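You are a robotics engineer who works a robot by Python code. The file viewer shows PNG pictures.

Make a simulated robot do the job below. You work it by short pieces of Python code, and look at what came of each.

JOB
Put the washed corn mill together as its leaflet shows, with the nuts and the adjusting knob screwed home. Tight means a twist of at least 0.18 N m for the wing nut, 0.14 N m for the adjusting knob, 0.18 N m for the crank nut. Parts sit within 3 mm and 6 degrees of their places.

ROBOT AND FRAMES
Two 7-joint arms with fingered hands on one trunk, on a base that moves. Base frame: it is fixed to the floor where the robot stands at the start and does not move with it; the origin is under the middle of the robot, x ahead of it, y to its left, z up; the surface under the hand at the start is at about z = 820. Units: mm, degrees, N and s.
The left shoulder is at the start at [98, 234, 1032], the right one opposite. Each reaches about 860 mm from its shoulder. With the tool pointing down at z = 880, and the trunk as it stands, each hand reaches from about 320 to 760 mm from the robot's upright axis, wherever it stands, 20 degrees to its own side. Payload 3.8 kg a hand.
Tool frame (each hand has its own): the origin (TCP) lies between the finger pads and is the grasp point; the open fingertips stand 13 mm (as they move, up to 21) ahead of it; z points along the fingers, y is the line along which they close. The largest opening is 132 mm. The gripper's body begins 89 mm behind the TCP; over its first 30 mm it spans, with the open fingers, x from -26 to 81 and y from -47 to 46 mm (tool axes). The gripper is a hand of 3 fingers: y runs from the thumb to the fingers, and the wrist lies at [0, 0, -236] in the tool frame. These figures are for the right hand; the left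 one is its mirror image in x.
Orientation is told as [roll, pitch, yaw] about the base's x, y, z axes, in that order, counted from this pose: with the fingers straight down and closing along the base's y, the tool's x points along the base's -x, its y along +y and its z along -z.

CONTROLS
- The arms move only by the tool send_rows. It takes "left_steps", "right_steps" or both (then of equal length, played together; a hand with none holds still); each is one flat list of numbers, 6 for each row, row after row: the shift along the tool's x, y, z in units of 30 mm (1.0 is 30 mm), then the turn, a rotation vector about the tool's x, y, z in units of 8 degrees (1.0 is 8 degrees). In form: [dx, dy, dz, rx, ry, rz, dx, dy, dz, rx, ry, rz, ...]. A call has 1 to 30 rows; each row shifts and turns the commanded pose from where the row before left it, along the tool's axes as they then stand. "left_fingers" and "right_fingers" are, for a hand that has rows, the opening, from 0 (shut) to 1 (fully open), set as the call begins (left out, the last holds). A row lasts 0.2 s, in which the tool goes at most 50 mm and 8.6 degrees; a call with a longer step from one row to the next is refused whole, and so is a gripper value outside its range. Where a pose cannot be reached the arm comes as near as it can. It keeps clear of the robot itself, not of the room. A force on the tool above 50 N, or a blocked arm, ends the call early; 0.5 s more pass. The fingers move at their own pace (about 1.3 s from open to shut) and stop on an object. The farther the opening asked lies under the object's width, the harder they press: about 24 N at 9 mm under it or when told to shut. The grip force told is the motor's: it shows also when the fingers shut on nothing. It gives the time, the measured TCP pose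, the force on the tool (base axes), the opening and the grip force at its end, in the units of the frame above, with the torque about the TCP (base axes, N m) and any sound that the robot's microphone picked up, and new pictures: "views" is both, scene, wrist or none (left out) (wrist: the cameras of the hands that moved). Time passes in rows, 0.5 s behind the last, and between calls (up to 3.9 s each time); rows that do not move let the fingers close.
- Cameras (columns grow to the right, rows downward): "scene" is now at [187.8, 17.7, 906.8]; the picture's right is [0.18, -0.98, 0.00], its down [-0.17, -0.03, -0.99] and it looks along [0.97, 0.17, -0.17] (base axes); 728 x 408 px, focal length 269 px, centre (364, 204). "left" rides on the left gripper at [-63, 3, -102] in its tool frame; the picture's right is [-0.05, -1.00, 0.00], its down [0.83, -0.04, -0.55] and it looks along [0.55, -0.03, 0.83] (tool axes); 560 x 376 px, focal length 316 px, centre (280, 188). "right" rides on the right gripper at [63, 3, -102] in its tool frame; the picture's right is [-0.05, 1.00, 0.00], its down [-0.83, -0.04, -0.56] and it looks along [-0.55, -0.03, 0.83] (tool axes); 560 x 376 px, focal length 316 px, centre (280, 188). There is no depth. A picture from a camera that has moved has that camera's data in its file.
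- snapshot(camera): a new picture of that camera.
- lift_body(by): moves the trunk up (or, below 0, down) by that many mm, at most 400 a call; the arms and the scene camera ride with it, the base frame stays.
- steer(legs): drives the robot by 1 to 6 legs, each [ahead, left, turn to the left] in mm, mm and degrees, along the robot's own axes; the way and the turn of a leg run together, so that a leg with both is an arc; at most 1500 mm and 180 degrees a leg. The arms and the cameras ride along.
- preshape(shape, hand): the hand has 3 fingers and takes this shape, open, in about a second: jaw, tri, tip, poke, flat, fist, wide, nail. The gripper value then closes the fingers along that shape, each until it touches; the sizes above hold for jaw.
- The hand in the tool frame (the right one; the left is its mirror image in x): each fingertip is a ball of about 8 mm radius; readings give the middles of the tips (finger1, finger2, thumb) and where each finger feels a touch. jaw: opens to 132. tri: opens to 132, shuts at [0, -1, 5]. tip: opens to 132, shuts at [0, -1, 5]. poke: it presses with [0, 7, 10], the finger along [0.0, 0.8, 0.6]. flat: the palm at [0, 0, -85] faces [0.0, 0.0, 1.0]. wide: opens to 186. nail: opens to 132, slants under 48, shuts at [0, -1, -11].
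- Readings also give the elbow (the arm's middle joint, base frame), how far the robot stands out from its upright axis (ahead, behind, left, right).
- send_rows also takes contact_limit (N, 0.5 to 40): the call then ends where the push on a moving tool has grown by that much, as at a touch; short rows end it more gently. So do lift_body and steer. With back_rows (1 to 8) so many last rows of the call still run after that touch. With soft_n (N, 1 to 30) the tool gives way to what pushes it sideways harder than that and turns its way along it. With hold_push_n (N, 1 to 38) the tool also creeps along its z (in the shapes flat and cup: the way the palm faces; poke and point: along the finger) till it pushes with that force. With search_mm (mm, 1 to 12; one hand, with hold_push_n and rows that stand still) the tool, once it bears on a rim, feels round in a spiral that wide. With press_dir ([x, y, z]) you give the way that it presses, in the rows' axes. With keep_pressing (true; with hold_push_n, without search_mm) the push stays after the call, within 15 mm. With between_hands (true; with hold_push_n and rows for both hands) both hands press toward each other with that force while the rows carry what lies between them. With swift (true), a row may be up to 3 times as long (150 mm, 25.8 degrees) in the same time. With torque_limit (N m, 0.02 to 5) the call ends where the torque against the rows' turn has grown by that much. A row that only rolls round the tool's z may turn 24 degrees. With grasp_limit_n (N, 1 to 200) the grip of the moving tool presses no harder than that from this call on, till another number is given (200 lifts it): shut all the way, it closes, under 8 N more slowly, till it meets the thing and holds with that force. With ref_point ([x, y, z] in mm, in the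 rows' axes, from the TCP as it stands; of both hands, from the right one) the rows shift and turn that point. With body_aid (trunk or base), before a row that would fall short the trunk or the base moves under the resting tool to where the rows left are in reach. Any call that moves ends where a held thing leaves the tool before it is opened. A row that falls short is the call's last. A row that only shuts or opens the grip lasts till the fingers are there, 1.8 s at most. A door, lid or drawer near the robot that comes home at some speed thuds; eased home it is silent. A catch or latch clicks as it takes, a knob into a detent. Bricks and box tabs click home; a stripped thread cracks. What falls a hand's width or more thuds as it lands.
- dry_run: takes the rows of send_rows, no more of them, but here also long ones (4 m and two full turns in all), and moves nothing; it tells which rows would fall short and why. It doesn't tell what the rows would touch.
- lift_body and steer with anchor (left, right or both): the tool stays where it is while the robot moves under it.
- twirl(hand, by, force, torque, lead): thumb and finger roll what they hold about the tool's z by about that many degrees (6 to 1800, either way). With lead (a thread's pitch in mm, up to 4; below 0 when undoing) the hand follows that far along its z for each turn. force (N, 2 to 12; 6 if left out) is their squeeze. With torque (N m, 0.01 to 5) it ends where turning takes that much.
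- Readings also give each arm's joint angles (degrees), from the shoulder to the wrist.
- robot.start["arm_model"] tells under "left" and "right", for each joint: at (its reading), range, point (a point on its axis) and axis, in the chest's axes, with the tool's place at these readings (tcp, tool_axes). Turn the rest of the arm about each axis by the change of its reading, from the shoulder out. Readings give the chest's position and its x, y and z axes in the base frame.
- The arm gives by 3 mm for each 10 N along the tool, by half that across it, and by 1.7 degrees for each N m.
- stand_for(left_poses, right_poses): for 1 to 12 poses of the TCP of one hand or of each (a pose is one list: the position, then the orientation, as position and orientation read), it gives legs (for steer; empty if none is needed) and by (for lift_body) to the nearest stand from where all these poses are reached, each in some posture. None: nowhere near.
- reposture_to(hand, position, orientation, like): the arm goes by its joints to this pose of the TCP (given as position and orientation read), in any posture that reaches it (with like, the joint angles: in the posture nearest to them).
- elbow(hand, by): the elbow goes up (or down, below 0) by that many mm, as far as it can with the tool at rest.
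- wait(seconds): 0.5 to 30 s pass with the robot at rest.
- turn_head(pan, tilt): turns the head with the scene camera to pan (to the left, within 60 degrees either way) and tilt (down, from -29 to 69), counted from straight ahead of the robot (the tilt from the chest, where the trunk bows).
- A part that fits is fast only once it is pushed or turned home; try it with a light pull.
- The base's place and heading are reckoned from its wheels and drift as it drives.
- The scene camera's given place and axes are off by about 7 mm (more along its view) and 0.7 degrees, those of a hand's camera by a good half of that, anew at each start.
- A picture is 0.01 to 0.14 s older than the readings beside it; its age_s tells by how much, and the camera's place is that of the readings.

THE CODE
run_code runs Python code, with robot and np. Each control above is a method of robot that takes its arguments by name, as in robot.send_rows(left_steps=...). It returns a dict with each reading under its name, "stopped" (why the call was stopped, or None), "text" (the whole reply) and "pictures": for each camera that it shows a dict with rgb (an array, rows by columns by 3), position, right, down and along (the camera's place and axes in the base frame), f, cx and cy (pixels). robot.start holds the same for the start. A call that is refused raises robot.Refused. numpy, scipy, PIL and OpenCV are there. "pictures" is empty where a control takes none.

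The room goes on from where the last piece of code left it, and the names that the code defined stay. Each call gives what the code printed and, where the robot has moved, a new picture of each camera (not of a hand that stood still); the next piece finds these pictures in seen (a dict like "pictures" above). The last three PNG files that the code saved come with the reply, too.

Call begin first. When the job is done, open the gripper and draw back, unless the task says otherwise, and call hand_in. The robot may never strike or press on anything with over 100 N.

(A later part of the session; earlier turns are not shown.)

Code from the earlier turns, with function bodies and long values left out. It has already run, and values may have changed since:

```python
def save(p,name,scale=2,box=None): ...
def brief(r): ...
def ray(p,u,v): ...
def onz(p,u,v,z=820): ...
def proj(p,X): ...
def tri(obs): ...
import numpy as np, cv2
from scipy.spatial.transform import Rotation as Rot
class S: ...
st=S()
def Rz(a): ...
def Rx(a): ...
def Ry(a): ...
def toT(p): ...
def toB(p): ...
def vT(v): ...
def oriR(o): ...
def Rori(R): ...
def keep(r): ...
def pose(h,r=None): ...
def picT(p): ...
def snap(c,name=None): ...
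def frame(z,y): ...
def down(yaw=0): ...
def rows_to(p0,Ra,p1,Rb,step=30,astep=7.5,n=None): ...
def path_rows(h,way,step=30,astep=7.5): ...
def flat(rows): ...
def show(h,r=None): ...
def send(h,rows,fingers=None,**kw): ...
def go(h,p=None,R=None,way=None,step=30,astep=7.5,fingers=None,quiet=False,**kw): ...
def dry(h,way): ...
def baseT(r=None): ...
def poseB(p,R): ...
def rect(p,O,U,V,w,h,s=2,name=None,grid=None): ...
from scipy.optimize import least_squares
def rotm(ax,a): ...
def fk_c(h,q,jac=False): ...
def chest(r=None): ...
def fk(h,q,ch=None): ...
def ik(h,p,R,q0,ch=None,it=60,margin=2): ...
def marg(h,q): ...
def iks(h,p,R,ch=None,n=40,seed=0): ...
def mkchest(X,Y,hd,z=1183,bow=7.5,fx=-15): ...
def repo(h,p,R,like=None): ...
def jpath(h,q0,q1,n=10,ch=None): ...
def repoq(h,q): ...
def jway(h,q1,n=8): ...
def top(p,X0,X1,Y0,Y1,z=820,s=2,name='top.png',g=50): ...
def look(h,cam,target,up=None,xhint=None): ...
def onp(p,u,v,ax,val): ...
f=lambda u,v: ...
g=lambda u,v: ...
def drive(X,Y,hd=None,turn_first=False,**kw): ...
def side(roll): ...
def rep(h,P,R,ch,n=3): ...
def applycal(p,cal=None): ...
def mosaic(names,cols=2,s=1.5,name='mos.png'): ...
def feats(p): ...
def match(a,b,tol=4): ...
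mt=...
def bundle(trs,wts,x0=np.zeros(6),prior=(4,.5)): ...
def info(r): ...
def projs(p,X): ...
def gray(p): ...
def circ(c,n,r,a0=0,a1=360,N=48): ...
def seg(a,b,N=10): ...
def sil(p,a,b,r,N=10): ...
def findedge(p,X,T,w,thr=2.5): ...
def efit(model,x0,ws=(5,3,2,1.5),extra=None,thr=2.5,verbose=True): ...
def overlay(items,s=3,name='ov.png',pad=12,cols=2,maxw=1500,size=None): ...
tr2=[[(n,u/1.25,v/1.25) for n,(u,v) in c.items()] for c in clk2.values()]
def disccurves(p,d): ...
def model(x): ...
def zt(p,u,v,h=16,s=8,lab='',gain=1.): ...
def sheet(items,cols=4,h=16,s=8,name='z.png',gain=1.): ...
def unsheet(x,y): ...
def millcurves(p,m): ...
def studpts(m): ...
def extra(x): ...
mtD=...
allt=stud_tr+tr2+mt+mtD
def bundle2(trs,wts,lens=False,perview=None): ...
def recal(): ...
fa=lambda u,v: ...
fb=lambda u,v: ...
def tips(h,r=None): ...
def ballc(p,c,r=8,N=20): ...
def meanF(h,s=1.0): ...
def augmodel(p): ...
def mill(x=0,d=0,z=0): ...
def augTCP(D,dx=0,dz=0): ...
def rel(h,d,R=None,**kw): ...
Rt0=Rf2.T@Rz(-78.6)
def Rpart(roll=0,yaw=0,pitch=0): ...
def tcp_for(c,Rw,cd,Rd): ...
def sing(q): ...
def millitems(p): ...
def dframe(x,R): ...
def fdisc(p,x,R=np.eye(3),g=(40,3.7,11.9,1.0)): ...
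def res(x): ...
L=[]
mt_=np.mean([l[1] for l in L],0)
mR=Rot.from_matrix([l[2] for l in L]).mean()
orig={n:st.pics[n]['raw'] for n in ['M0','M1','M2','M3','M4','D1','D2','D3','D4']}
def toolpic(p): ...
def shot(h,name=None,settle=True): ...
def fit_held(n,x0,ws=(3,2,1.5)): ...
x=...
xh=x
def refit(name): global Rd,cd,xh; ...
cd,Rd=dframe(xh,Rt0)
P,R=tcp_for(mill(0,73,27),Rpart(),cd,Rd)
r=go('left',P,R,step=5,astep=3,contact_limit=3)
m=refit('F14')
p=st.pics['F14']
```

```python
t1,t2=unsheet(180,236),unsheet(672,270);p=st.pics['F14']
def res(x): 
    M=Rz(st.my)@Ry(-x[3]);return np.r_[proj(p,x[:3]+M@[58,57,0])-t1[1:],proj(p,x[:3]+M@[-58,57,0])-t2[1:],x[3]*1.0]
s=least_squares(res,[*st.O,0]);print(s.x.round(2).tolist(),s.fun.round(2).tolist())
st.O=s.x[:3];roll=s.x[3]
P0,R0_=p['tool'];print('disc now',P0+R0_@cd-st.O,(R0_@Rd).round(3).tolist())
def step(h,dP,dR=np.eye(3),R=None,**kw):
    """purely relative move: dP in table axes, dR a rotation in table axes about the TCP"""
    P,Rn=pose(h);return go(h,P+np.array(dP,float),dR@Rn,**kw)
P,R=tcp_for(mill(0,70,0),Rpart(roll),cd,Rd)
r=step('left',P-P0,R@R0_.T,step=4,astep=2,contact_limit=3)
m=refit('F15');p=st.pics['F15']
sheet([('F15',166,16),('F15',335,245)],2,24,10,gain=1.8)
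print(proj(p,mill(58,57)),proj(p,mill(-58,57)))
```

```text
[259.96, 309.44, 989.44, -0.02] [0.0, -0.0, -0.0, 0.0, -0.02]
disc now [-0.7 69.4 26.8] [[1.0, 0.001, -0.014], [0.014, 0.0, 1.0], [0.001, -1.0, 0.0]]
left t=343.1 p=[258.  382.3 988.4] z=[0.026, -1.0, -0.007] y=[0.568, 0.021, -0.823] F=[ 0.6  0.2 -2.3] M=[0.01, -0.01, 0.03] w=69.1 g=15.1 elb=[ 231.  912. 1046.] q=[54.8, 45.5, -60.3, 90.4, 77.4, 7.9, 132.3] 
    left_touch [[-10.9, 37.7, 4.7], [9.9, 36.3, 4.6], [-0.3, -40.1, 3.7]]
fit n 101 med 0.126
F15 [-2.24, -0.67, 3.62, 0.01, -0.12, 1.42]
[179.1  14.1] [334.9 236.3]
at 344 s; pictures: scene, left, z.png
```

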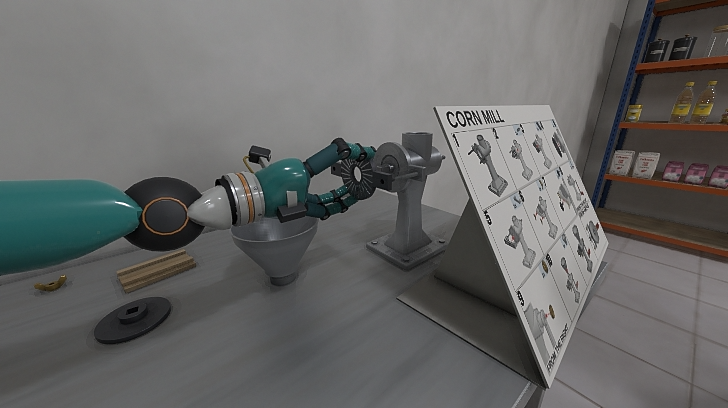

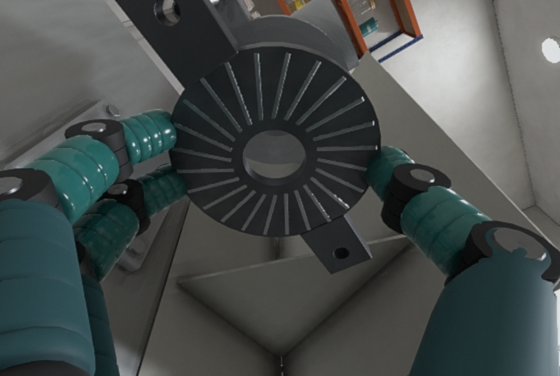

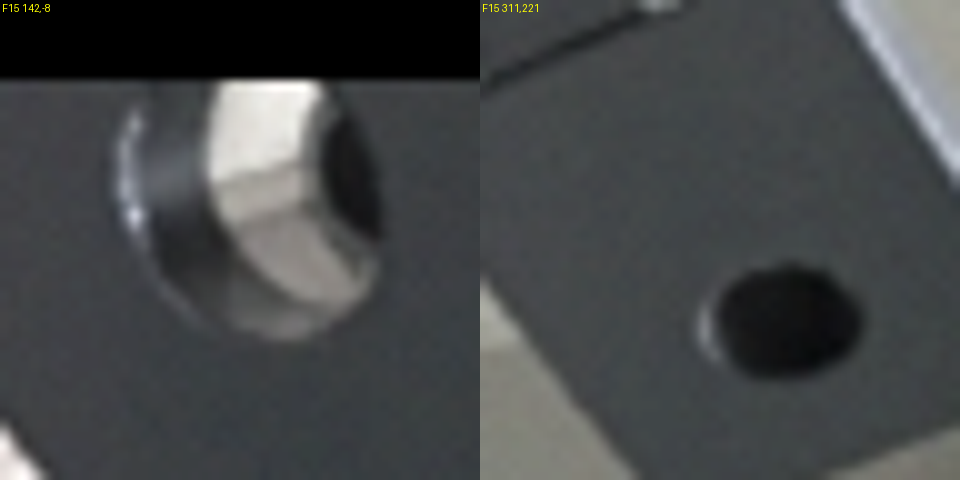

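```python
q=toolpic(st.pics['F15']);P0,R0_=st.pics['F15']['tool']
print('disc now',P0+R0_@cd-st.O)
for dep in (10,13,16):
    X=cd+Rd@[58,0,-dep];o,d=ray(q,179.7,8.5);n=Rd[:,2];Y=o+d*((X-o)@n)/(d@n)
    print(dep,proj(q,X),'stud - hole (table axes)',R0_@(Y-X))
c=lambda o,r:(q,*circ(cd+Rd@o,Rd[:,2],r,N=24))
overlay([c([58,0,.8],3.65),c([58,0,-7],3.5),c([58,0,-13],2.2)],s=16,cols=1,pad=6)
```

```text
disc now [-0.2 70.   1.5]
10 [178.3   9.2] stud - hole (table axes) [-0.1 -0.   0.5]
13 [180.8   8.4] stud - hole (table axes) [ 0.2  0.  -0.3]
16 [183.2   7.6] stud - hole (table axes) [ 0.4  0.  -1.2]
at 344 s; pictures: ov.png
```

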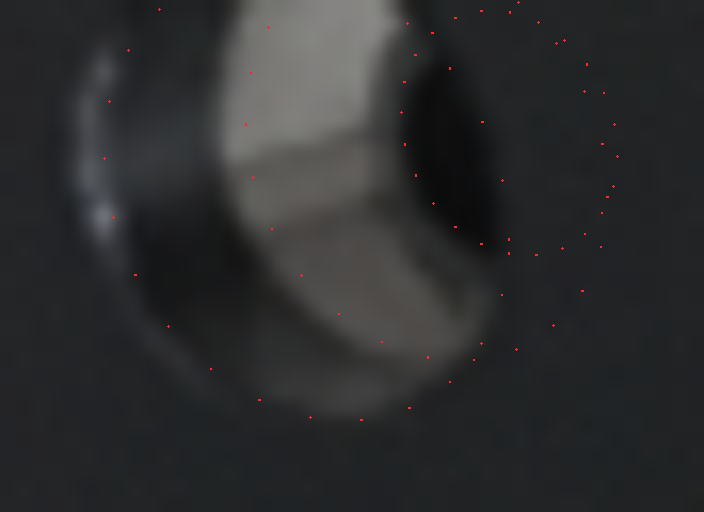

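```python
ax=Rz(st.my)@np.array([0,1.,0])
r=step('left',-16*ax,step=1,contact_limit=2.5);info(r);print(meanF('left'))
m=refit('F16');P0,R0_=st.pics['F16']['tool'];print('disc now',P0+R0_@cd-st.O)
sheet([('F16',166,16),('F16',338,250)],2,24,10,gain=1.8)
```

```text
left t=347.2 p=[257.3 367.7 989.3] z=[0.026, -1.0, -0.007] y=[0.568, 0.021, -0.823] F=[-0.9  0.1 -3.1] M=[0.02, -0.01, 0.01] w=69.1 g=15.0 elb=[ 227.  897. 1043.] q=[56.7, 43.4, -61.3, 87.6, 77.0, 8.0, 133.1] 
    left_touch [[-10.9, 37.4, 5.0], [10.5, 36.3, 5.0], [-0.6, -39.9, 4.1]]
  > left joints allow a turn about the tool's z of: [360.0, -40.0]
(array([-1. , -0.3, -2.9]), array([ 0., -0.,  0.]))
fit n 98 med 0.169
F16 [-2.3, -0.51, 3.46, -0.25, 0.24, 0.86]
disc now [-0.5 54.8  1.4]
at 349 s; pictures: scene, left, z.png
```

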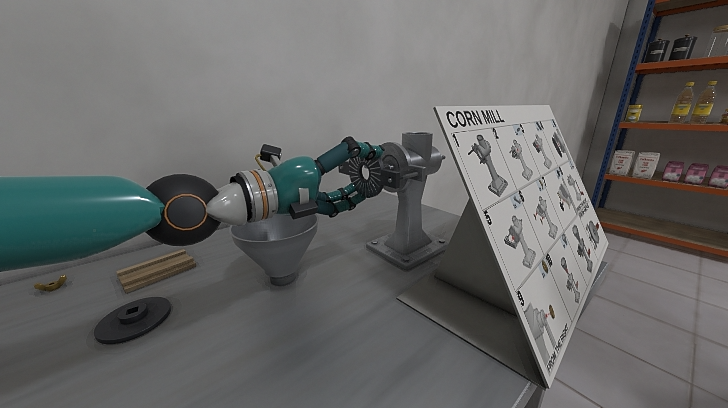

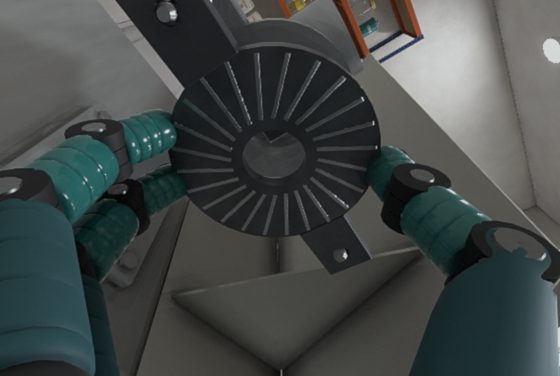

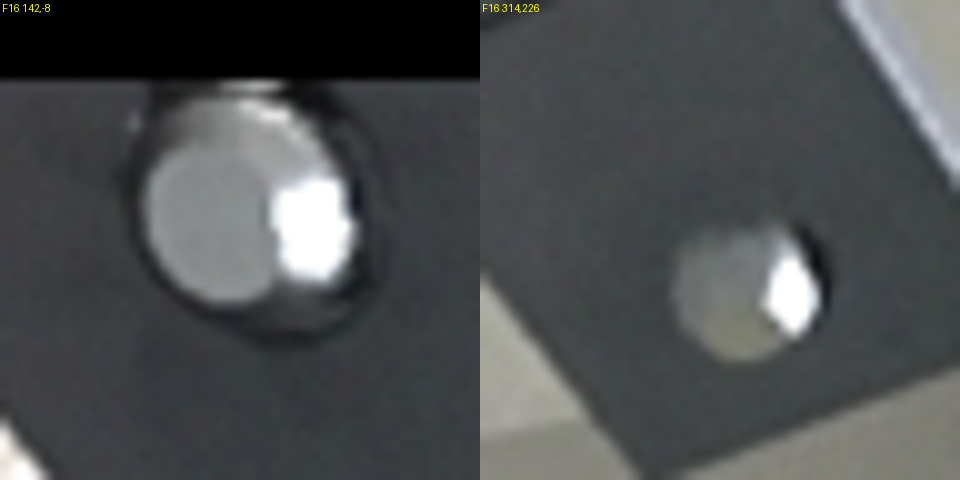

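```python
r=step('left',-49*ax+[-.3,0,-.5],step=2.5,contact_limit=4);info(r);print(meanF('left'))
m=refit('F17');P0,R0_=st.pics['F17']['tool'];print('disc now',P0+R0_@cd-st.O)
```

```text
left t=353.1 p=[259.2 320.4 987.7] z=[0.024, -1.0, -0.007] y=[0.568, 0.02, -0.823] F=[ 0.1  2.3 -2.3] M=[0.05, -0.0, 0.01] w=69.0 g=15.5 elb=[ 222.  842. 1059.] q=[63.9, 37.1, -67.0, 77.4, 74.6, 10.7, 139.2] 
    left_touch [[-11.0, 35.8, 4.2], [10.1, 35.9, 6.3], [-0.6, -40.4, 4.5]]
  > left joints allow a turn about the tool's z of: [360.0, -30.0]
(array([ 0.1,  0.6, -2.2]), array([ 0., -0.,  0.]))
fit n 82 med 0.125
F17 [-2.3, -0.66, 3.63, 0.16, -0.05, 1.37]
disc now [0.4 6.6 0.7]
at 355 s; pictures: scene, left
```

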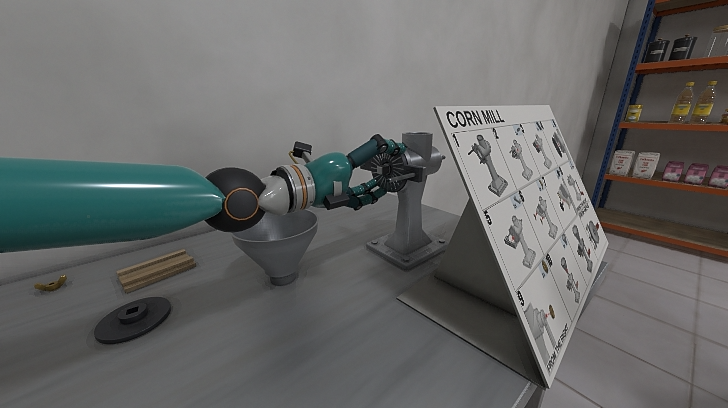

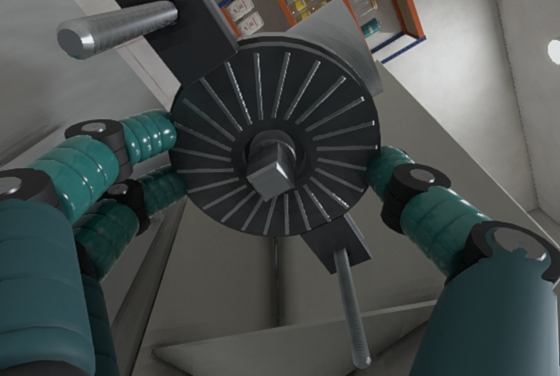

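```python
r=step('left',-4*ax,step=1,contact_limit=4);print(meanF('left'))
r=send('left',[[0]*6]*2,fingers=0.70)
r=step('left',22*ax,step=8,quiet=True)
r=send('left',[[0]*6]*2,fingers=0.3)
r=step('left',-20*ax,step=1.5,contact_limit=7);print(meanF('left'),(tips('left')-st.O).round(1).tolist(),st.last.get('left_touch'))
r=step('left',25*ax,step=8,fingers=0.7,quiet=True);shot('left','F18')
```

```text
left t=355.9 p=[259.6 320.1 987.3] z=[0.026, -1.0, -0.007] y=[0.568, 0.021, -0.823] F=[-0.2  1.5 -3.2] M=[0.06, 0.01, 0.01] w=68.8 g=15.1 elb=[ 228.  844. 1058.] q=[64.0, 37.1, -67.3, 77.2, 74.5, 10.9, 139.4] STOP stopped in row 4 (left hand): the force on the tool changed by as much as was asked; the commanded pose now lies on the row's line, as far along as the tool got
    left_touch [[-10.4, 36.9, 4.1], [9.2, 36.6, 6.4], [-1.3, -39.4, 4.1]]
(array([-1. ,  1.5, -3.6]), array([ 0., -0.,  0.]))
left t=363.9 p=[259.1 331.2 988. ] z=[0.025, -1.0, -0.006] y=[0.568, 0.019, -0.823] F=[-0.5  0.9  0.2] M=[-0.04, -0.02, 0.01] w=40.0 g=0.1 elb=[ 229.  853. 1053.] q=[62.1, 38.7, -65.9, 79.8, 74.8, 10.4, 138.0] STOP stopped in row 10 (left hand): the force on the tool changed by as much as was asked; the commanded pose now lies on the row's line, as far along as the tool got
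    left_touch [None, None, [-1.4, -31.9, 14.0]]
(array([0.2, 0.5, 1. ]), array([ 0., -0., -0.])) [[23.5, 17.4, -16.7], [5.9, 17.6, -31.5], [-17.2, 17.2, 21.9]] [None, None, [-1.2, -31.7, 13.7]]
at 367 s; pictures: scene, left
```

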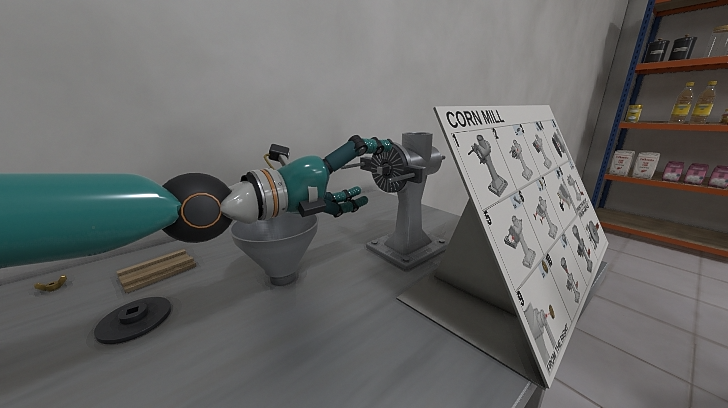

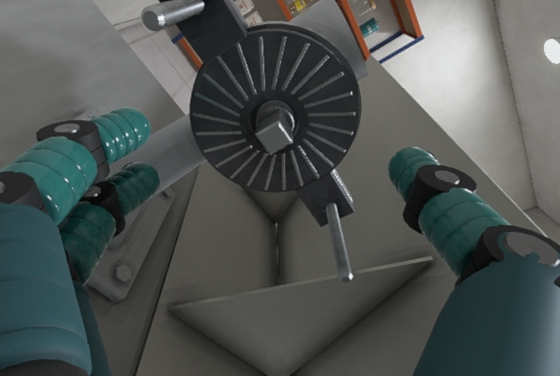

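```python
def square(p,c,M,w,N=6,inset=.2):
    h=w/2;cs=[c+M@[sx*h,sy*h,0] for sx,sy in [(1,1),(-1,1),(-1,-1),(1,-1)]]
    return [(p,*seg(cs[i]+(cs[(i+1)%4]-cs[i])*inset,cs[(i+1)%4]+(cs[i]-cs[(i+1)%4])*inset,N)) for i in range(4)]
p=st.pics['F18']
m=lambda x:fdisc(p,[*x[:3],0,0,0],Rpart(),(40,3.65,11.9,.8))[:2]+[fdisc(p,[*x[:3],0,0,0],Rpart(),(40,3.65,11.9,.8))[4]]
x=efit(m,mill(0,7.2),ws=(3,2,1.5));print(x-mill(0,7.2));o=m(x)
ms=lambda x:square(p,mill(x[0],23,x[1]),Rpart(x[2]),x[3])
y=efit(ms,[0,0,0,12],ws=(3,2,1.5));print(y,efit.sd)
overlay(ms(y),s=16,cols=1,pad=14,size=700)
```

```text
fit n 68 med 0.119
[ 0.6 -1.3 -1. ]
fit n 28 med 0.058
[ 0.5 -0.3 -0.7 12. ] [0.  0.  0.9 0.1]
at 367 s; pictures: ov.png
```

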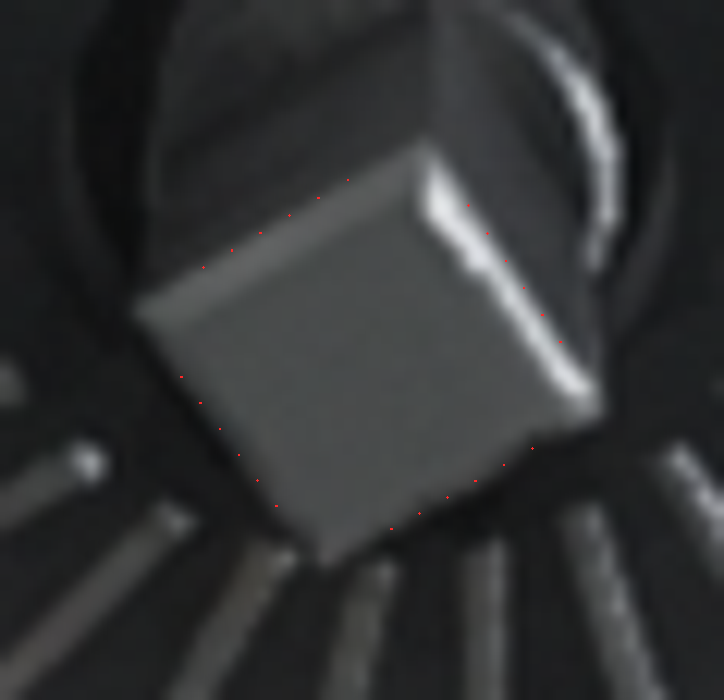

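```python
def to_down(P,R):
    r=go('left',way=[([265,430,1020],side(-20)),([285,500,1060],Rx(25)@side(0))],step=20,astep=6,quiet=True);info(r)
    r=go('left',way=[([320,590,1040],Rx(60)@side(0)),(P,R)],step=20,astep=6);info(r)
to_down([359,683,930],down(-90))
r=keep(robot.preshape(shape='nail',hand='left'));print(r['left_fingertips'])
for f in (0.36,0.28,0.2):
    r=send('left',[[0]*6]*2,fingers=f);print(f,r['left_gripper_width'],r['left_fingertips'])
r=keep(robot.turn_head(pan=30,tilt=25));sc=picT(r['pictures']['scene']);u,v=proj(sc,pose('left')[0]);save(sc,'a.png',6,(int(u-70),int(v-90),int(u+70),int(v+40)))
```

```text
> left joints allow a turn about the tool's z of: [360.0, -60.0]
left t=370.4 p=[ 302.7  541.3 1050.8] z=[-0.003, -0.756, -0.655] y=[1.0, -0.006, 0.002] F=[-0.8 -0.8  0.5] M=[0.02, 0.0, -0.01] w=89.8 g=0.0 elb=[ 203.  932. 1390.] q=[134.6, 65.9, -147.2, 106.7, 30.6, 14.4, 171.2] 
  > left hand out of reach, approached as far as the arm can: row 3 (row 3: joint 3, 7 at its end (1 is at the shoulder); short by 4.0 mm and 2.0 degrees)
  > left joints allow a turn about the tool's z of: [360.0, 0.0]
[[-11.4, 73.4, 4.8], [11.3, 72.8, 4.7], [0.2, -72.6, 4.9]]
0.36 48.5 [[-12.2, 32.0, -11.2], [11.2, 31.8, -10.6], [0.7, -33.3, -10.8]]
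0.28 36.5 [[-12.5, 26.2, -11.1], [11.5, 25.6, -10.7], [-0.4, -26.5, -11.5]]
0.2 26.1 [[-12.2, 21.5, -10.7], [12.1, 21.5, -11.8], [0.2, -22.5, -12.3]]
at 377 s; pictures: scene, left, a.png
```

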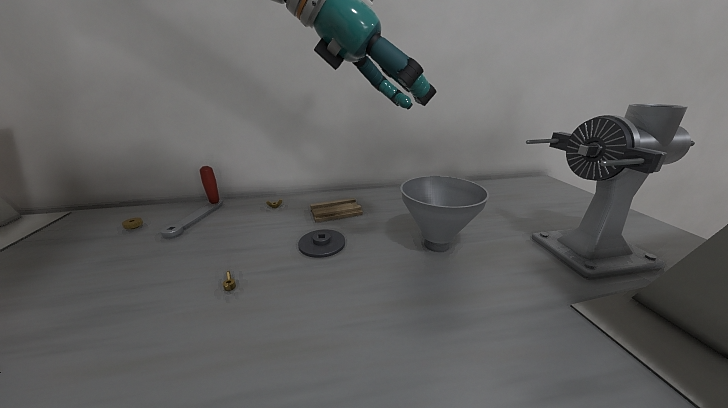

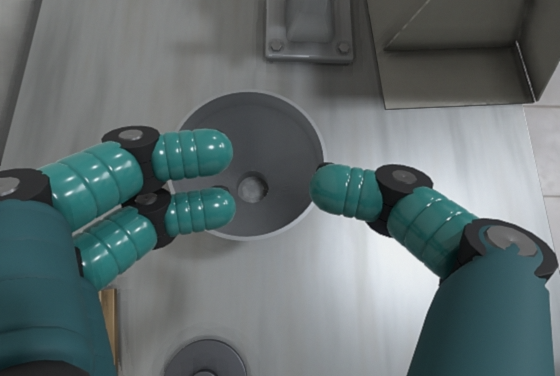

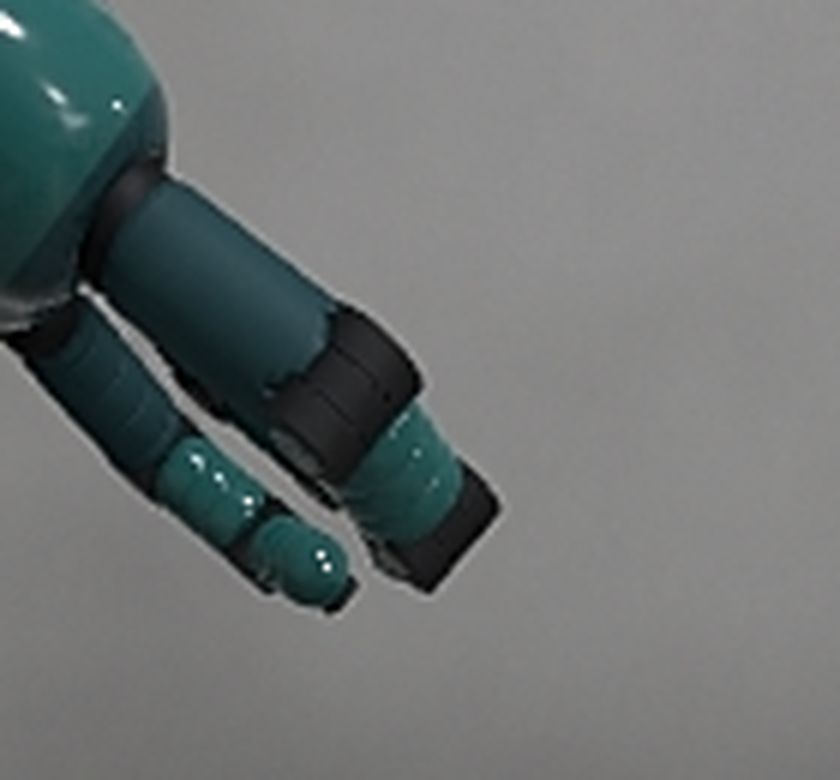

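```python
r=keep(robot.elbow(hand='left',by=-200));show('left');info(r)
P,R=[359,683,960],down(-90)
q,e=ik('left',P,R,[70,65,-60,85,90,-80,70]);print(q,e)
jpath('left',st.last['left_joint angles'],q,4)
```

```text
left t=377.9 p=[ 302.   540.2 1051.1] z=[0.002, -0.755, -0.656] y=[1.0, -0.002, 0.005] F=[ 0.1 -0.4  0.3] M=[-0.02, -0.01, 0.02] w=25.8 g=0.0 elb=[ 203.  934. 1390.] q=[134.6, 65.9, -147.2, 106.7, 30.7, 14.4, 171.1] 
  > left hand out of reach, approached as far as the arm can: row 1
[ 75.6  67.9 -61.7  89.9  90.  -90.8  76.2] 0.06279226371160344
0.0 [ 135.   66. -147.  107.   31.   14.  171.] tcp [ 302.  540. 1050.] elb [ 202.  932. 1389.] wr [ 302.  718. 1205.]
0.25 [ 120.   66. -126.  102.   46.  -12.  147.] tcp [ 372.  498. 1052.] elb [ 230.  923. 1341.] wr [ 298.  673. 1191.]
0.5 [ 105.   67. -104.   98.   60.  -38.  124.] tcp [ 419.  525. 1025.] elb [ 249.  926. 1290.] wr [ 303.  650. 1188.]
0.75 [ 90.  67. -83.  94.  75. -64. 100.] tcp [414. 597. 981.] elb [ 259.  941. 1239.] wr [ 324.  652. 1192.]
1.0 [ 76.  68. -62.  90.  90. -91.  76.] tcp [359. 683. 960.] elb [ 259.  965. 1192.] wr [ 359.  683. 1196.]
at 378 s; pictures: scene
```

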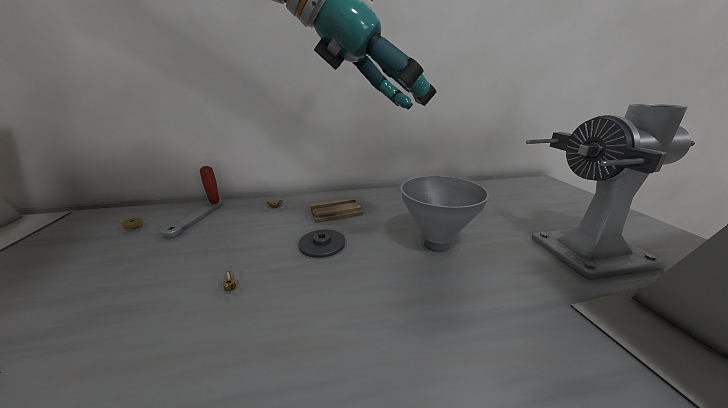

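```python
def roll_tool(h,deg,**kw):
    n=int(np.ceil(abs(deg)/20));r=send(h,[[0,0,0,0,0,deg/n/8]]*n,**kw);return r
try: r=repo('left',P,R,q)
except Exception as ex:
    print(ex);r=roll_tool('left',-40);show('left');info(r)
    r=keep(robot.elbow(hand='left',by=-120));show('left');info(r)
```

```text
left t=381.3 p=[358.3 683.4 960.4] z=[0.002, -0.003, -1.0] y=[1.0, 0.003, 0.002] F=[ 0.8 -0.1  0. ] M=[-0.02, -0.0, 0.0] w=25.8 g=0.0 elb=[ 258.  964. 1189.] q=[74.4, 67.5, -60.2, 90.0, 89.3, -91.3, 76.5]
at 381 s; pictures: scene, left
```

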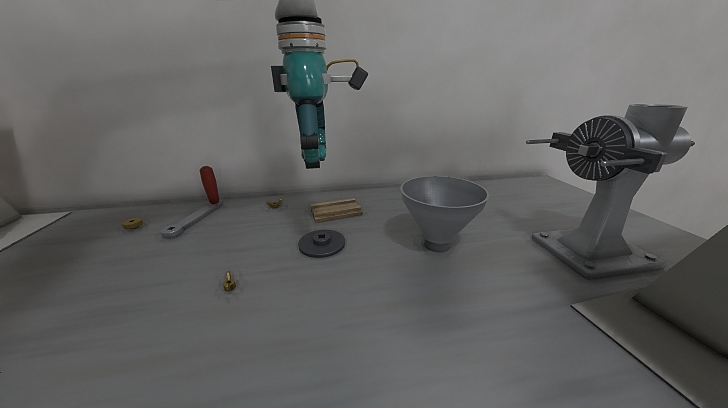

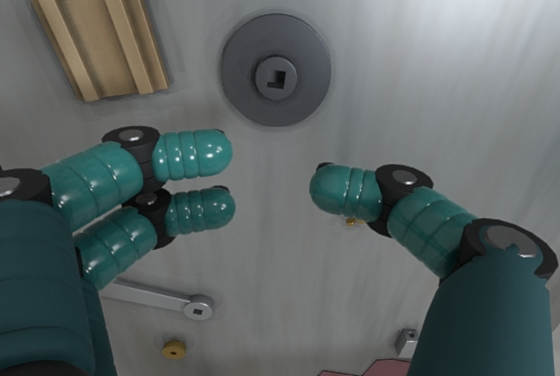

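```python
r=go('left',[359,660,870],down(-90),fingers=0.35);p=shot('left','R1')
def rdisc(p,c,M,g):
    h,rb,w=g;n=M[:,2]
    return [(p,*circ(c-h*n,n,40,N=48)),(p,*circ(c,n,rb,N=32))]+square(p,c,M,w,5)
m=lambda x:rdisc(p,x[:3],Rz(x[3]),x[4:])
x=efit(m,[358.5,684,835.5,-7,9.5,14.5,12.6],ws=(5,3,2,1.5),thr=1.5);print(x.round(2).tolist(),efit.sd.round(2).tolist());overlay(m(x),s=6,cols=1,size=800);Rr=x
```

```text
left t=382.6 p=[359.  659.6 870.7] z=[0.0, 0.0, -1.0] y=[1.0, -0.007, 0.0] F=[-0.   0.2  0.2] M=[0.0, 0.01, -0.01] w=47.5 g=0.0 elb=[ 259.  942. 1142.] q=[68.6, 59.7, -63.2, 84.0, 82.5, -83.8, 75.5] 
fit n 97 med 0.145
[358.74, 683.53, 833.64, -4.86, 9.14, 15.09, 12.3] [0.04, 0.08, 0.17, 1.94, 0.13, 0.05, 0.14]
at 383 s; pictures: scene, left, ov.png
```

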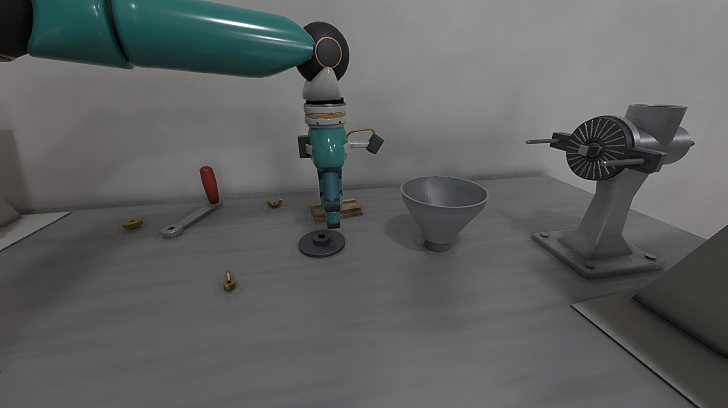

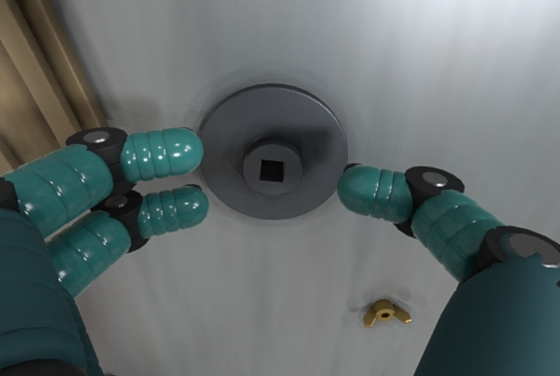

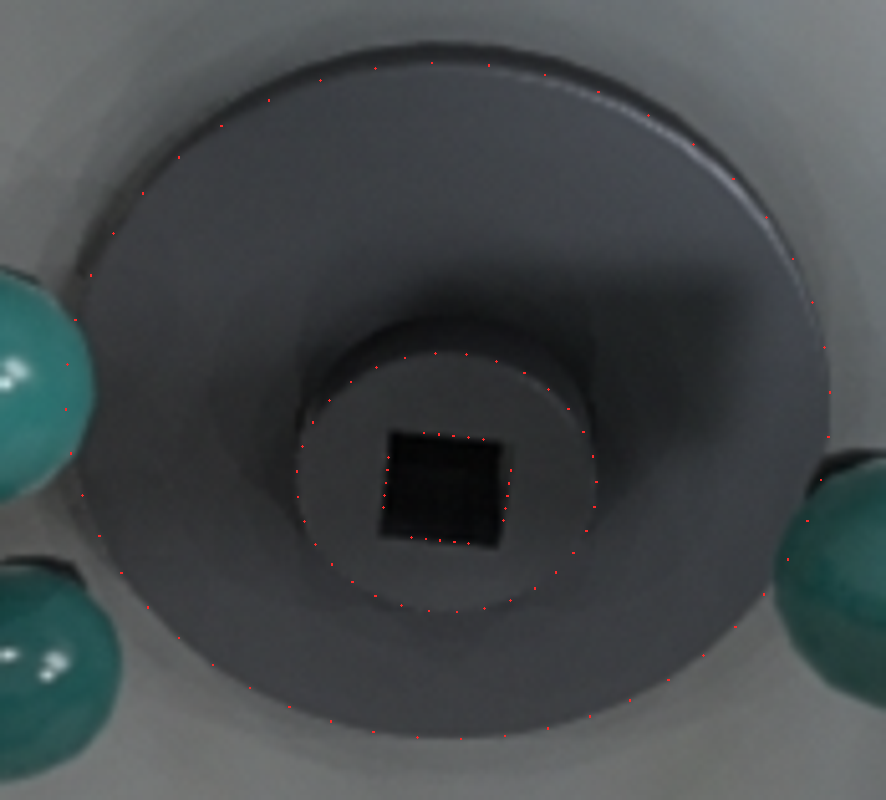

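```python
Rr0=down(-94.5)
r=go('left',[358.8,683.5,836],Rr0,fingers=0.32,step=10)
p=shot('left','R2');x=efit(lambda x:rdisc(p,x[:3],Rz(x[3]),Rr[4:]),Rr[:4],ws=(5,3,2,1.5),thr=1.5);print(x, p['tool'][0])
d=x[:3]-p['tool'][0];d[2]=-20
if np.linalg.norm(d[:2])<4:
    r=step('left',[d[0],d[1],0],quiet=True)
    r=step('left',[0,0,-20],step=2,contact_limit=3);print(tips('left'))
    r=send('left',[[0]*6]*4,hold_push_n=3);show('left')
    r=send('left',[[0]*6]*8,fingers=0,hold_push_n=3,grasp_limit_n=10);show('left');print(r['left_fingertips'])
    shot('left','R3',settle=False)
    r=step('left',[0,0,12],step=4);print(meanF('left',2),st.last['left_fingertips'],st.last.get('left_touch'))
    shot('left','R4',settle=False);mosaic(['R3','R4'],s=1.25)
```

```text
left t=384.4 p=[359.7 684.4 835.9] z=[0.002, -0.002, -1.0] y=[0.997, -0.077, 0.002] F=[ 0.9 -0.9 -0.6] M=[0.01, 0.03, 0.01] w=42.3 g=0.0 elb=[ 256.  956. 1129.] q=[64.3, 61.2, -63.8, 85.1, 80.8, -79.9, 70.3] 
fit n 91 med 0.14
[358.4 684.  833.1  -5.4] [359.3 684.  835.5]
left t=387.4 p=[358.5 683.4 824. ] z=[0.002, -0.002, -1.0] y=[0.997, -0.075, 0.002] F=[ 0.6 -0.2  0.9] M=[-0.01, -0.03, 0.01] w=42.0 g=0.0 elb=[ 254.  958. 1123.] q=[63.4, 60.4, -64.0, 84.4, 79.9, -78.9, 70.3] STOP stopped in row 8 (left hand): the force on the tool changed by as much as was asked; the commanded pose now lies on the row's line, as far along as the tool got
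    left_touch [[-11.7, 24.5, -1.7], [11.2, 24.6, -2.0], None]
[[386.5 669.2 835. ]
 [388.4 692.6 834.4]
 [328.6 686.2 835.6]]
left t=388.8 p=[358.7 683.2 823.9] z=[0.002, -0.002, -1.0] y=[0.997, -0.075, 0.002] F=[-0.2  0.6  3.5] M=[0.0, -0.03, 0.0] w=41.5 g=0.1 elb=[ 252.  957. 1122.] q=[63.3, 60.5, -64.0, 84.4, 79.9, -78.9, 70.2] 
    left_touch [[-12.2, 25.1, -3.0], [11.0, 25.1, -2.8], [-0.6, -30.2, -2.9]]
left t=390.8 p=[358.2 684.6 822.9] z=[0.002, -0.0, -1.0] y=[0.997, -0.075, 0.002] F=[0.7 0.7 3.8] M=[-0.0, -0.07, -0.02] w=21.7 g=9.4 elb=[ 254.  955. 1121.] q=[63.2, 60.4, -64.0, 84.5, 79.7, -78.7, 70.3] 
    left_touch [[-7.8, 13.2, -5.8], [8.0, 12.5, -5.1], [-1.6, -16.2, -10.8]]
[[-11.3, 19.3, -11.1], [12.0, 17.0, -10.3], [0.4, -21.3, -12.1]]
left t=391.8 p=[358.4 683.  833.9] z=[0.0, 0.0, -1.0] y=[0.997, -0.075, 0.0] F=[-0.3  1.2 -2.3] M=[0.01, 0.01, 0.0] w=20.6 g=9.5 elb=[ 253.  962. 1128.] q=[63.8, 61.2, -63.4, 85.5, 80.4, -80.0, 70.6] 
    left_touch [[-7.5, 13.8, -8.1], [6.5, 10.7, -5.6], [-1.4, -15.3, -11.8]]
(array([-0.7,  0. , -3.3]), array([-0., -0.,  0.])) [[-12.4, 18.7, -11.1], [12.3, 16.3, -11.0], [0.2, -21.2, -11.4]] [[-8.9, 13.0, -8.2], [7.1, 11.5, -6.5], [-1.0, -15.8, -11.2]]
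at 394 s; pictures: scene, left, mos.png
```

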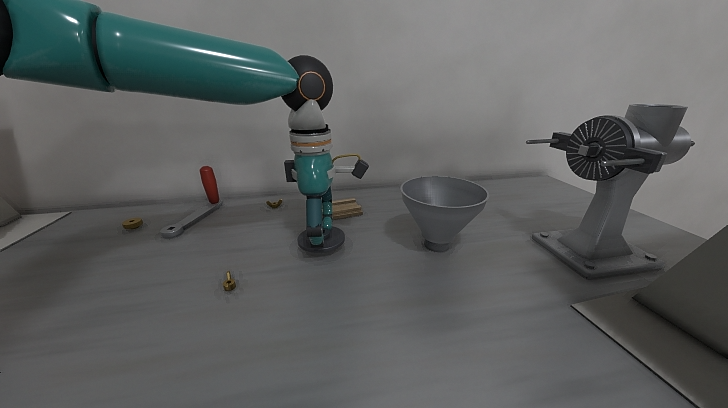

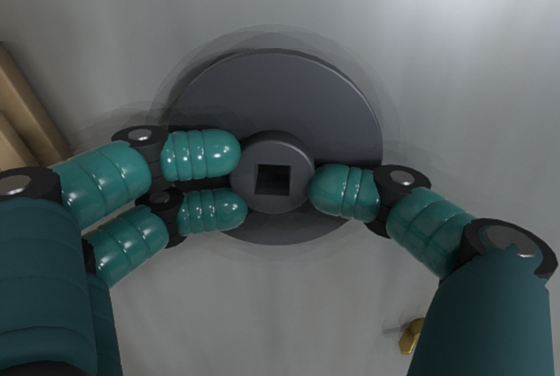

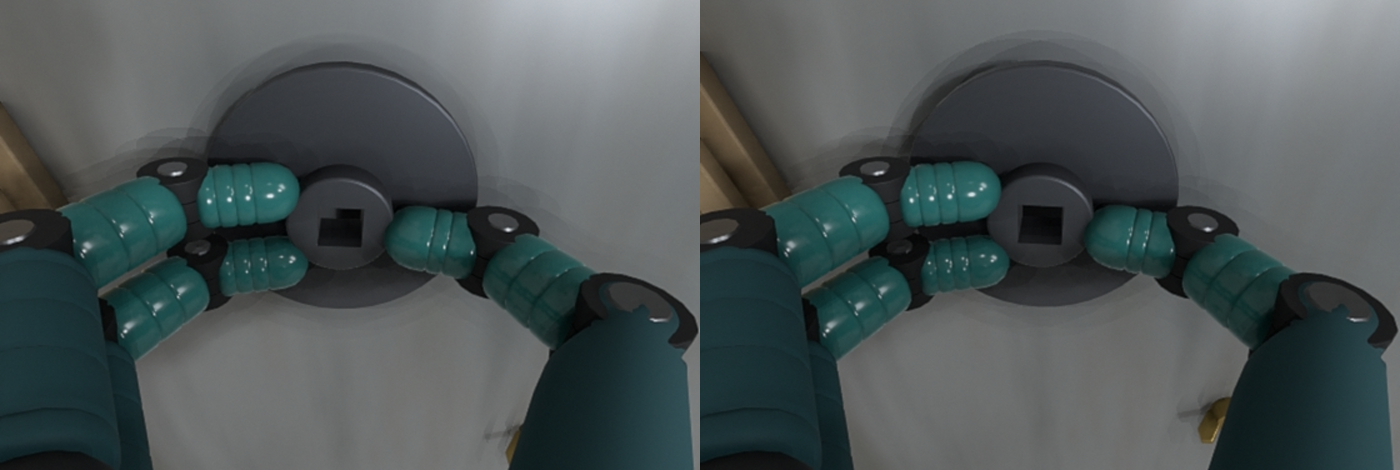

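```python
r=send('left',[[0]*6]*3,fingers=0,grasp_limit_n=14);show('left')
Rt0=Rr0.T@Rz(-4.5)
def refit2(name):
    global xh,Rd,cd
    shot('left',name);q=toolpic(st.pics[name])
    m=lambda x:rdisc(q,*dframe(x,Rt0),(9.1,15.05,12.6))
    xh=efit(m,xh,ws=(4,3,2,1.5),thr=1.5);print(name,np.round(xh,2).tolist(),efit.sd.round(2).tolist())
    cd,Rd=dframe(xh,Rt0);return m
xh=np.array([-.5,-1,-10.5,0,0,0]);m=refit2('R5');overlay(m(xh),s=5,cols=1,size=800)
```

```text
left t=394.4 p=[358.4 683.2 833.4] z=[0.0, 0.0, -1.0] y=[0.997, -0.075, 0.0] F=[ 0.5  0.5 -1.6] M=[0.01, -0.01, -0.01] w=20.0 g=13.4 elb=[ 253.  962. 1128.] q=[63.8, 61.2, -63.4, 85.4, 80.4, -80.0, 70.6] 
    left_touch [[-6.8, 12.8, -6.2], [7.2, 11.2, -5.9], [-0.7, -14.6, -10.0]]
fit n 80 med 0.175
R5 [-0.79, -0.55, -9.15, -1.02, 1.53, 3.9] [0.05, 0.05, 0.11, 0.15, 0.22, 1.5]
at 395 s; pictures: scene, ov.png
```

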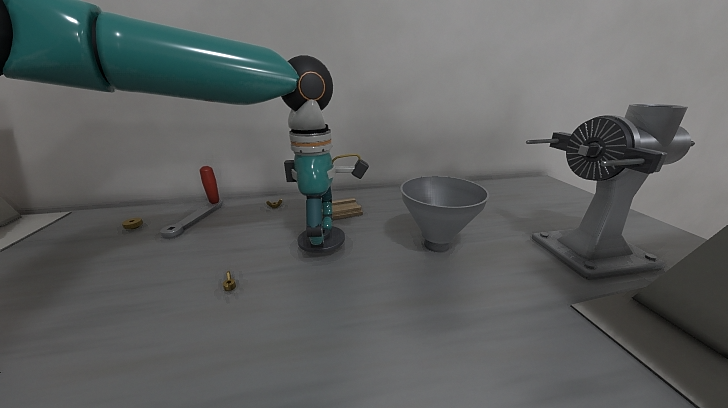

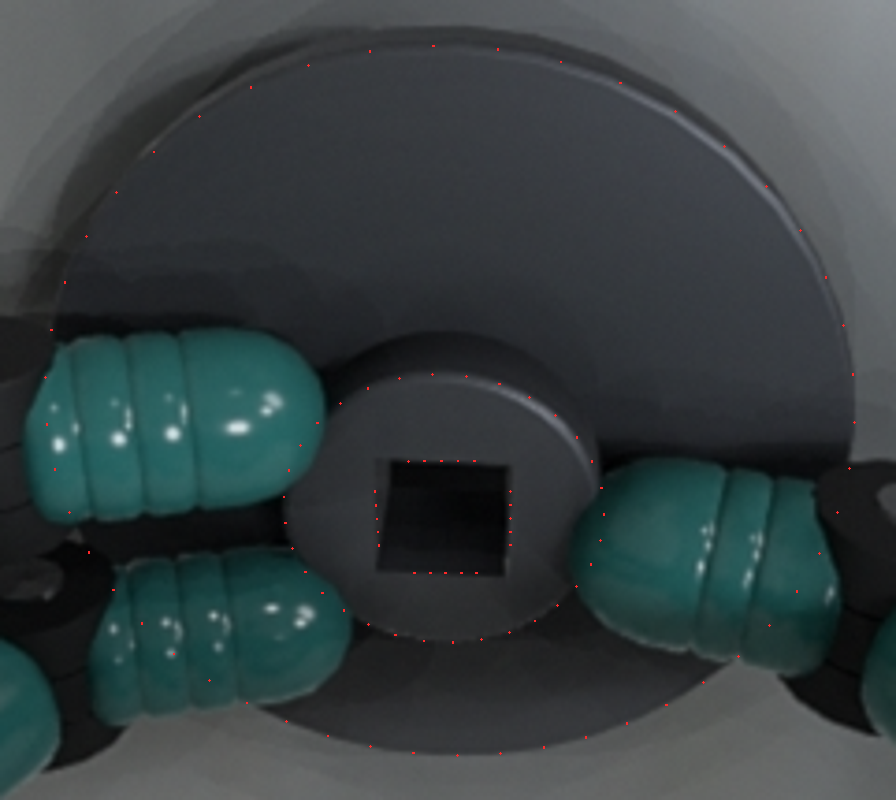

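```python
r=go('left',[350,670,1020],None,step=20,quiet=True);show('left')
def to_side(P=[275,500,1060],R=None,like=[42,45,-25,110,75,-25,85]):
    R=side(0) if R is None else R
    q,e=ik('left',P,R,like);print(q,e);
    zs=[fk('left',np.array(st.last['left_joint angles'])*(1-t)+q*t)[0].round() for t in (.25,.5,.75)];print(zs)
    return repo('left',P,R,q)
r=to_side();m=refit2('R6')
```

```text
left t=397.4 p=[ 351.4  668.8 1019.7] z=[0.0, 0.0, -1.0] y=[0.997, -0.077, 0.0] F=[ 0.1 -0.4 -2.8] M=[0.03, 0.02, -0.02] w=20.0 g=14.1 elb=[ 258.  951. 1210.] q=[79.6, 66.1, -56.6, 88.5, 91.6, -99.2, 73.5] 
    left_touch [[-7.3, 13.2, -6.4], [6.7, 10.6, -4.7], [-0.5, -16.3, -10.4]]
[ 31.3  51.3 -23.9 108.4 101.8 -18.2  48. ] 0.058161875548245964
[array([303., 584., 979.]), array([261., 519., 980.]), array([ 249.,  488., 1015.])]
Traceback (most recent call last):
  File "code99", line 8, in <module>
    r=to_side();m=refit2('R6')
  File "code99", line 7, in to_side
    return repo('left',P,R,q)
Refused: it found no way there; nothing moved
at 397 s; pictures: scene, left
```

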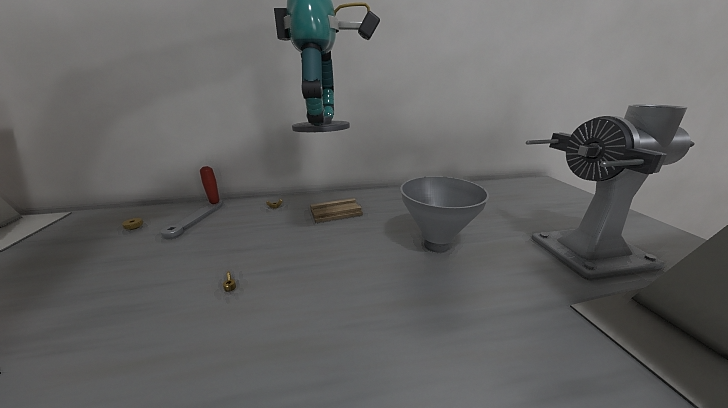

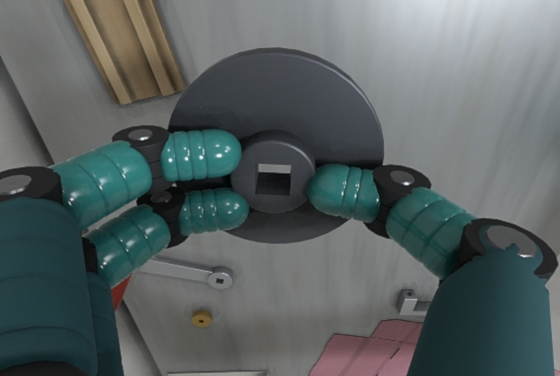

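```python
def elbz(h='left'): return toT(st.last[h+'_elbow'])[2]
def elbow_to(h,z,tol=25):
    if abs(elbz(h)-z)>tol: r=keep(robot.elbow(hand=h,by=float(z-elbz(h))))
def short(r): return any('out of reach' in k for k in r) or r['stopped']
def staged(h,way,**kw):
    for P,R,ez in way:
        r=go(h,P,R,step=20,astep=6,quiet=True,**kw)
        if short(r): show(h);info(r);return False
        if ez and elbz(h)>ez+25: elbow_to(h,ez)
        print('   ',pose(h)[0].round(),round(elbz(h)),np.round(st.last[h+'_joint angles']))
    return True
def to_side(R=None,end=[268,440,1020]):
    R=side(0) if R is None else R
    return staged('left',[([325,610,1020],Rx(65)@R,1150),([300,550,1030],Rx(42)@R,1080),([280,490,1030],Rx(20)@R,1020),(end,R,1000)])
to_side();m=refit2('R6');overlay(m(xh),s=5,cols=1,size=600)
```

```text
[ 325.  610. 1021.] 1156 [ 63.  67. -38. 100.  89. -81.  81.]
    [ 300.  551. 1030.] 1087 [ 48.  61. -24. 108.  82. -64.  82.]
    [ 280.  489. 1028.] 1017 [ 39.  50. -22. 108.  75. -42.  76.]
    [ 266.  441. 1020.] 953 [ 33.  35. -22.  99.  91. -25.  46.]
fit n 73 med 0.207
R6 [-0.94, -0.82, -8.75, 0.55, 1.24, -2.74] [0.06, 0.04, 0.11, 0.16, 0.19, 1.29]
at 405 s; pictures: scene, left, ov.png
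```

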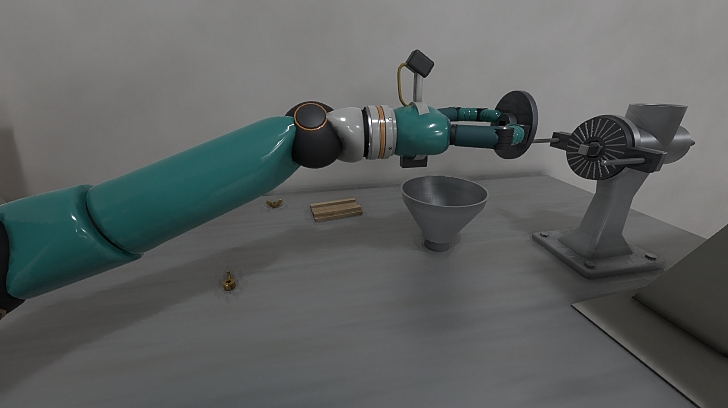

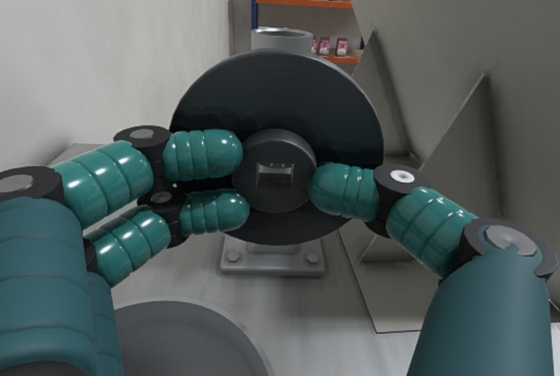

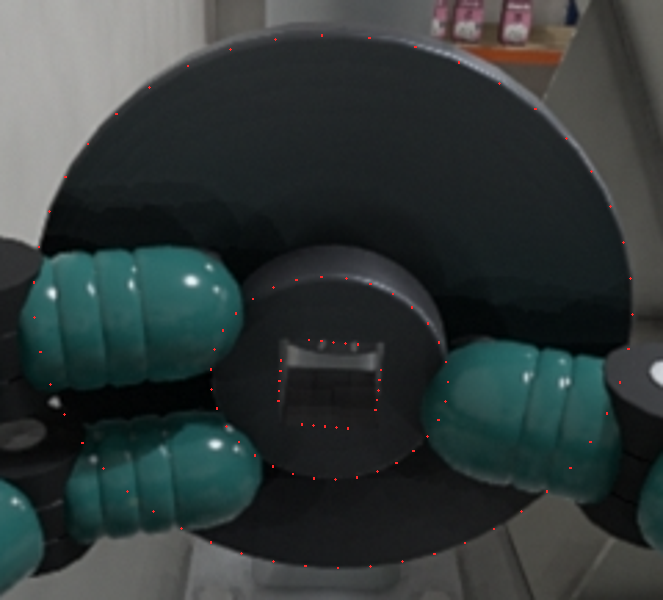

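```python
xh[5]=0.3;cd,Rd=dframe(xh,Rt0)
for rl in (90,-90):
    P,R=tcp_for(mill(.5,45,-.3),Rpart(rl-.7),cd,Rd);print(rl,P,R[:,0].round(2).tolist())
    if R[0,0]>0.5: break
RL=rl
r=go('left',way=[(mill(0,110,10),R),(P,R)],step=10,astep=7,contact_limit=4);info(r)
m=refit2('R7');p=st.pics['R7'];a=ax
overlay(m(xh)+[(p,*circ(mill(0,7.2),a,40))]+millitems(p),s=3.5,cols=1,size=1000,pad=30)
```

```text
90 [260.7 345.7 990.1] [1.0, 0.01, -0.01]
left t=410.7 p=[261.8 345.4 991.9] z=[0.002, -1.0, 0.019] y=[0.005, 0.019, 1.0] F=[ 0.2 -0.5 -2.7] M=[-0.02, -0.0, 0.0] w=19.4 g=14.0 elb=[140. 849. 944.] q=[41.8, 20.0, -23.4, 80.3, 93.5, -23.7, -58.6] 
    left_touch [[-6.5, 12.3, -5.8], [6.7, 10.0, -6.5], [-0.5, -16.5, -9.3]]
  > left joints allow a turn about the tool's z of: [110.0, -280.0]
fit n 78 med 0.241
R7 [-0.93, -0.91, -8.84, -1.09, 1.72, 1.55] [0.06, 0.06, 0.11, 0.14, 0.2, 1.25]
at 411 s; pictures: scene, left, ov.png
```

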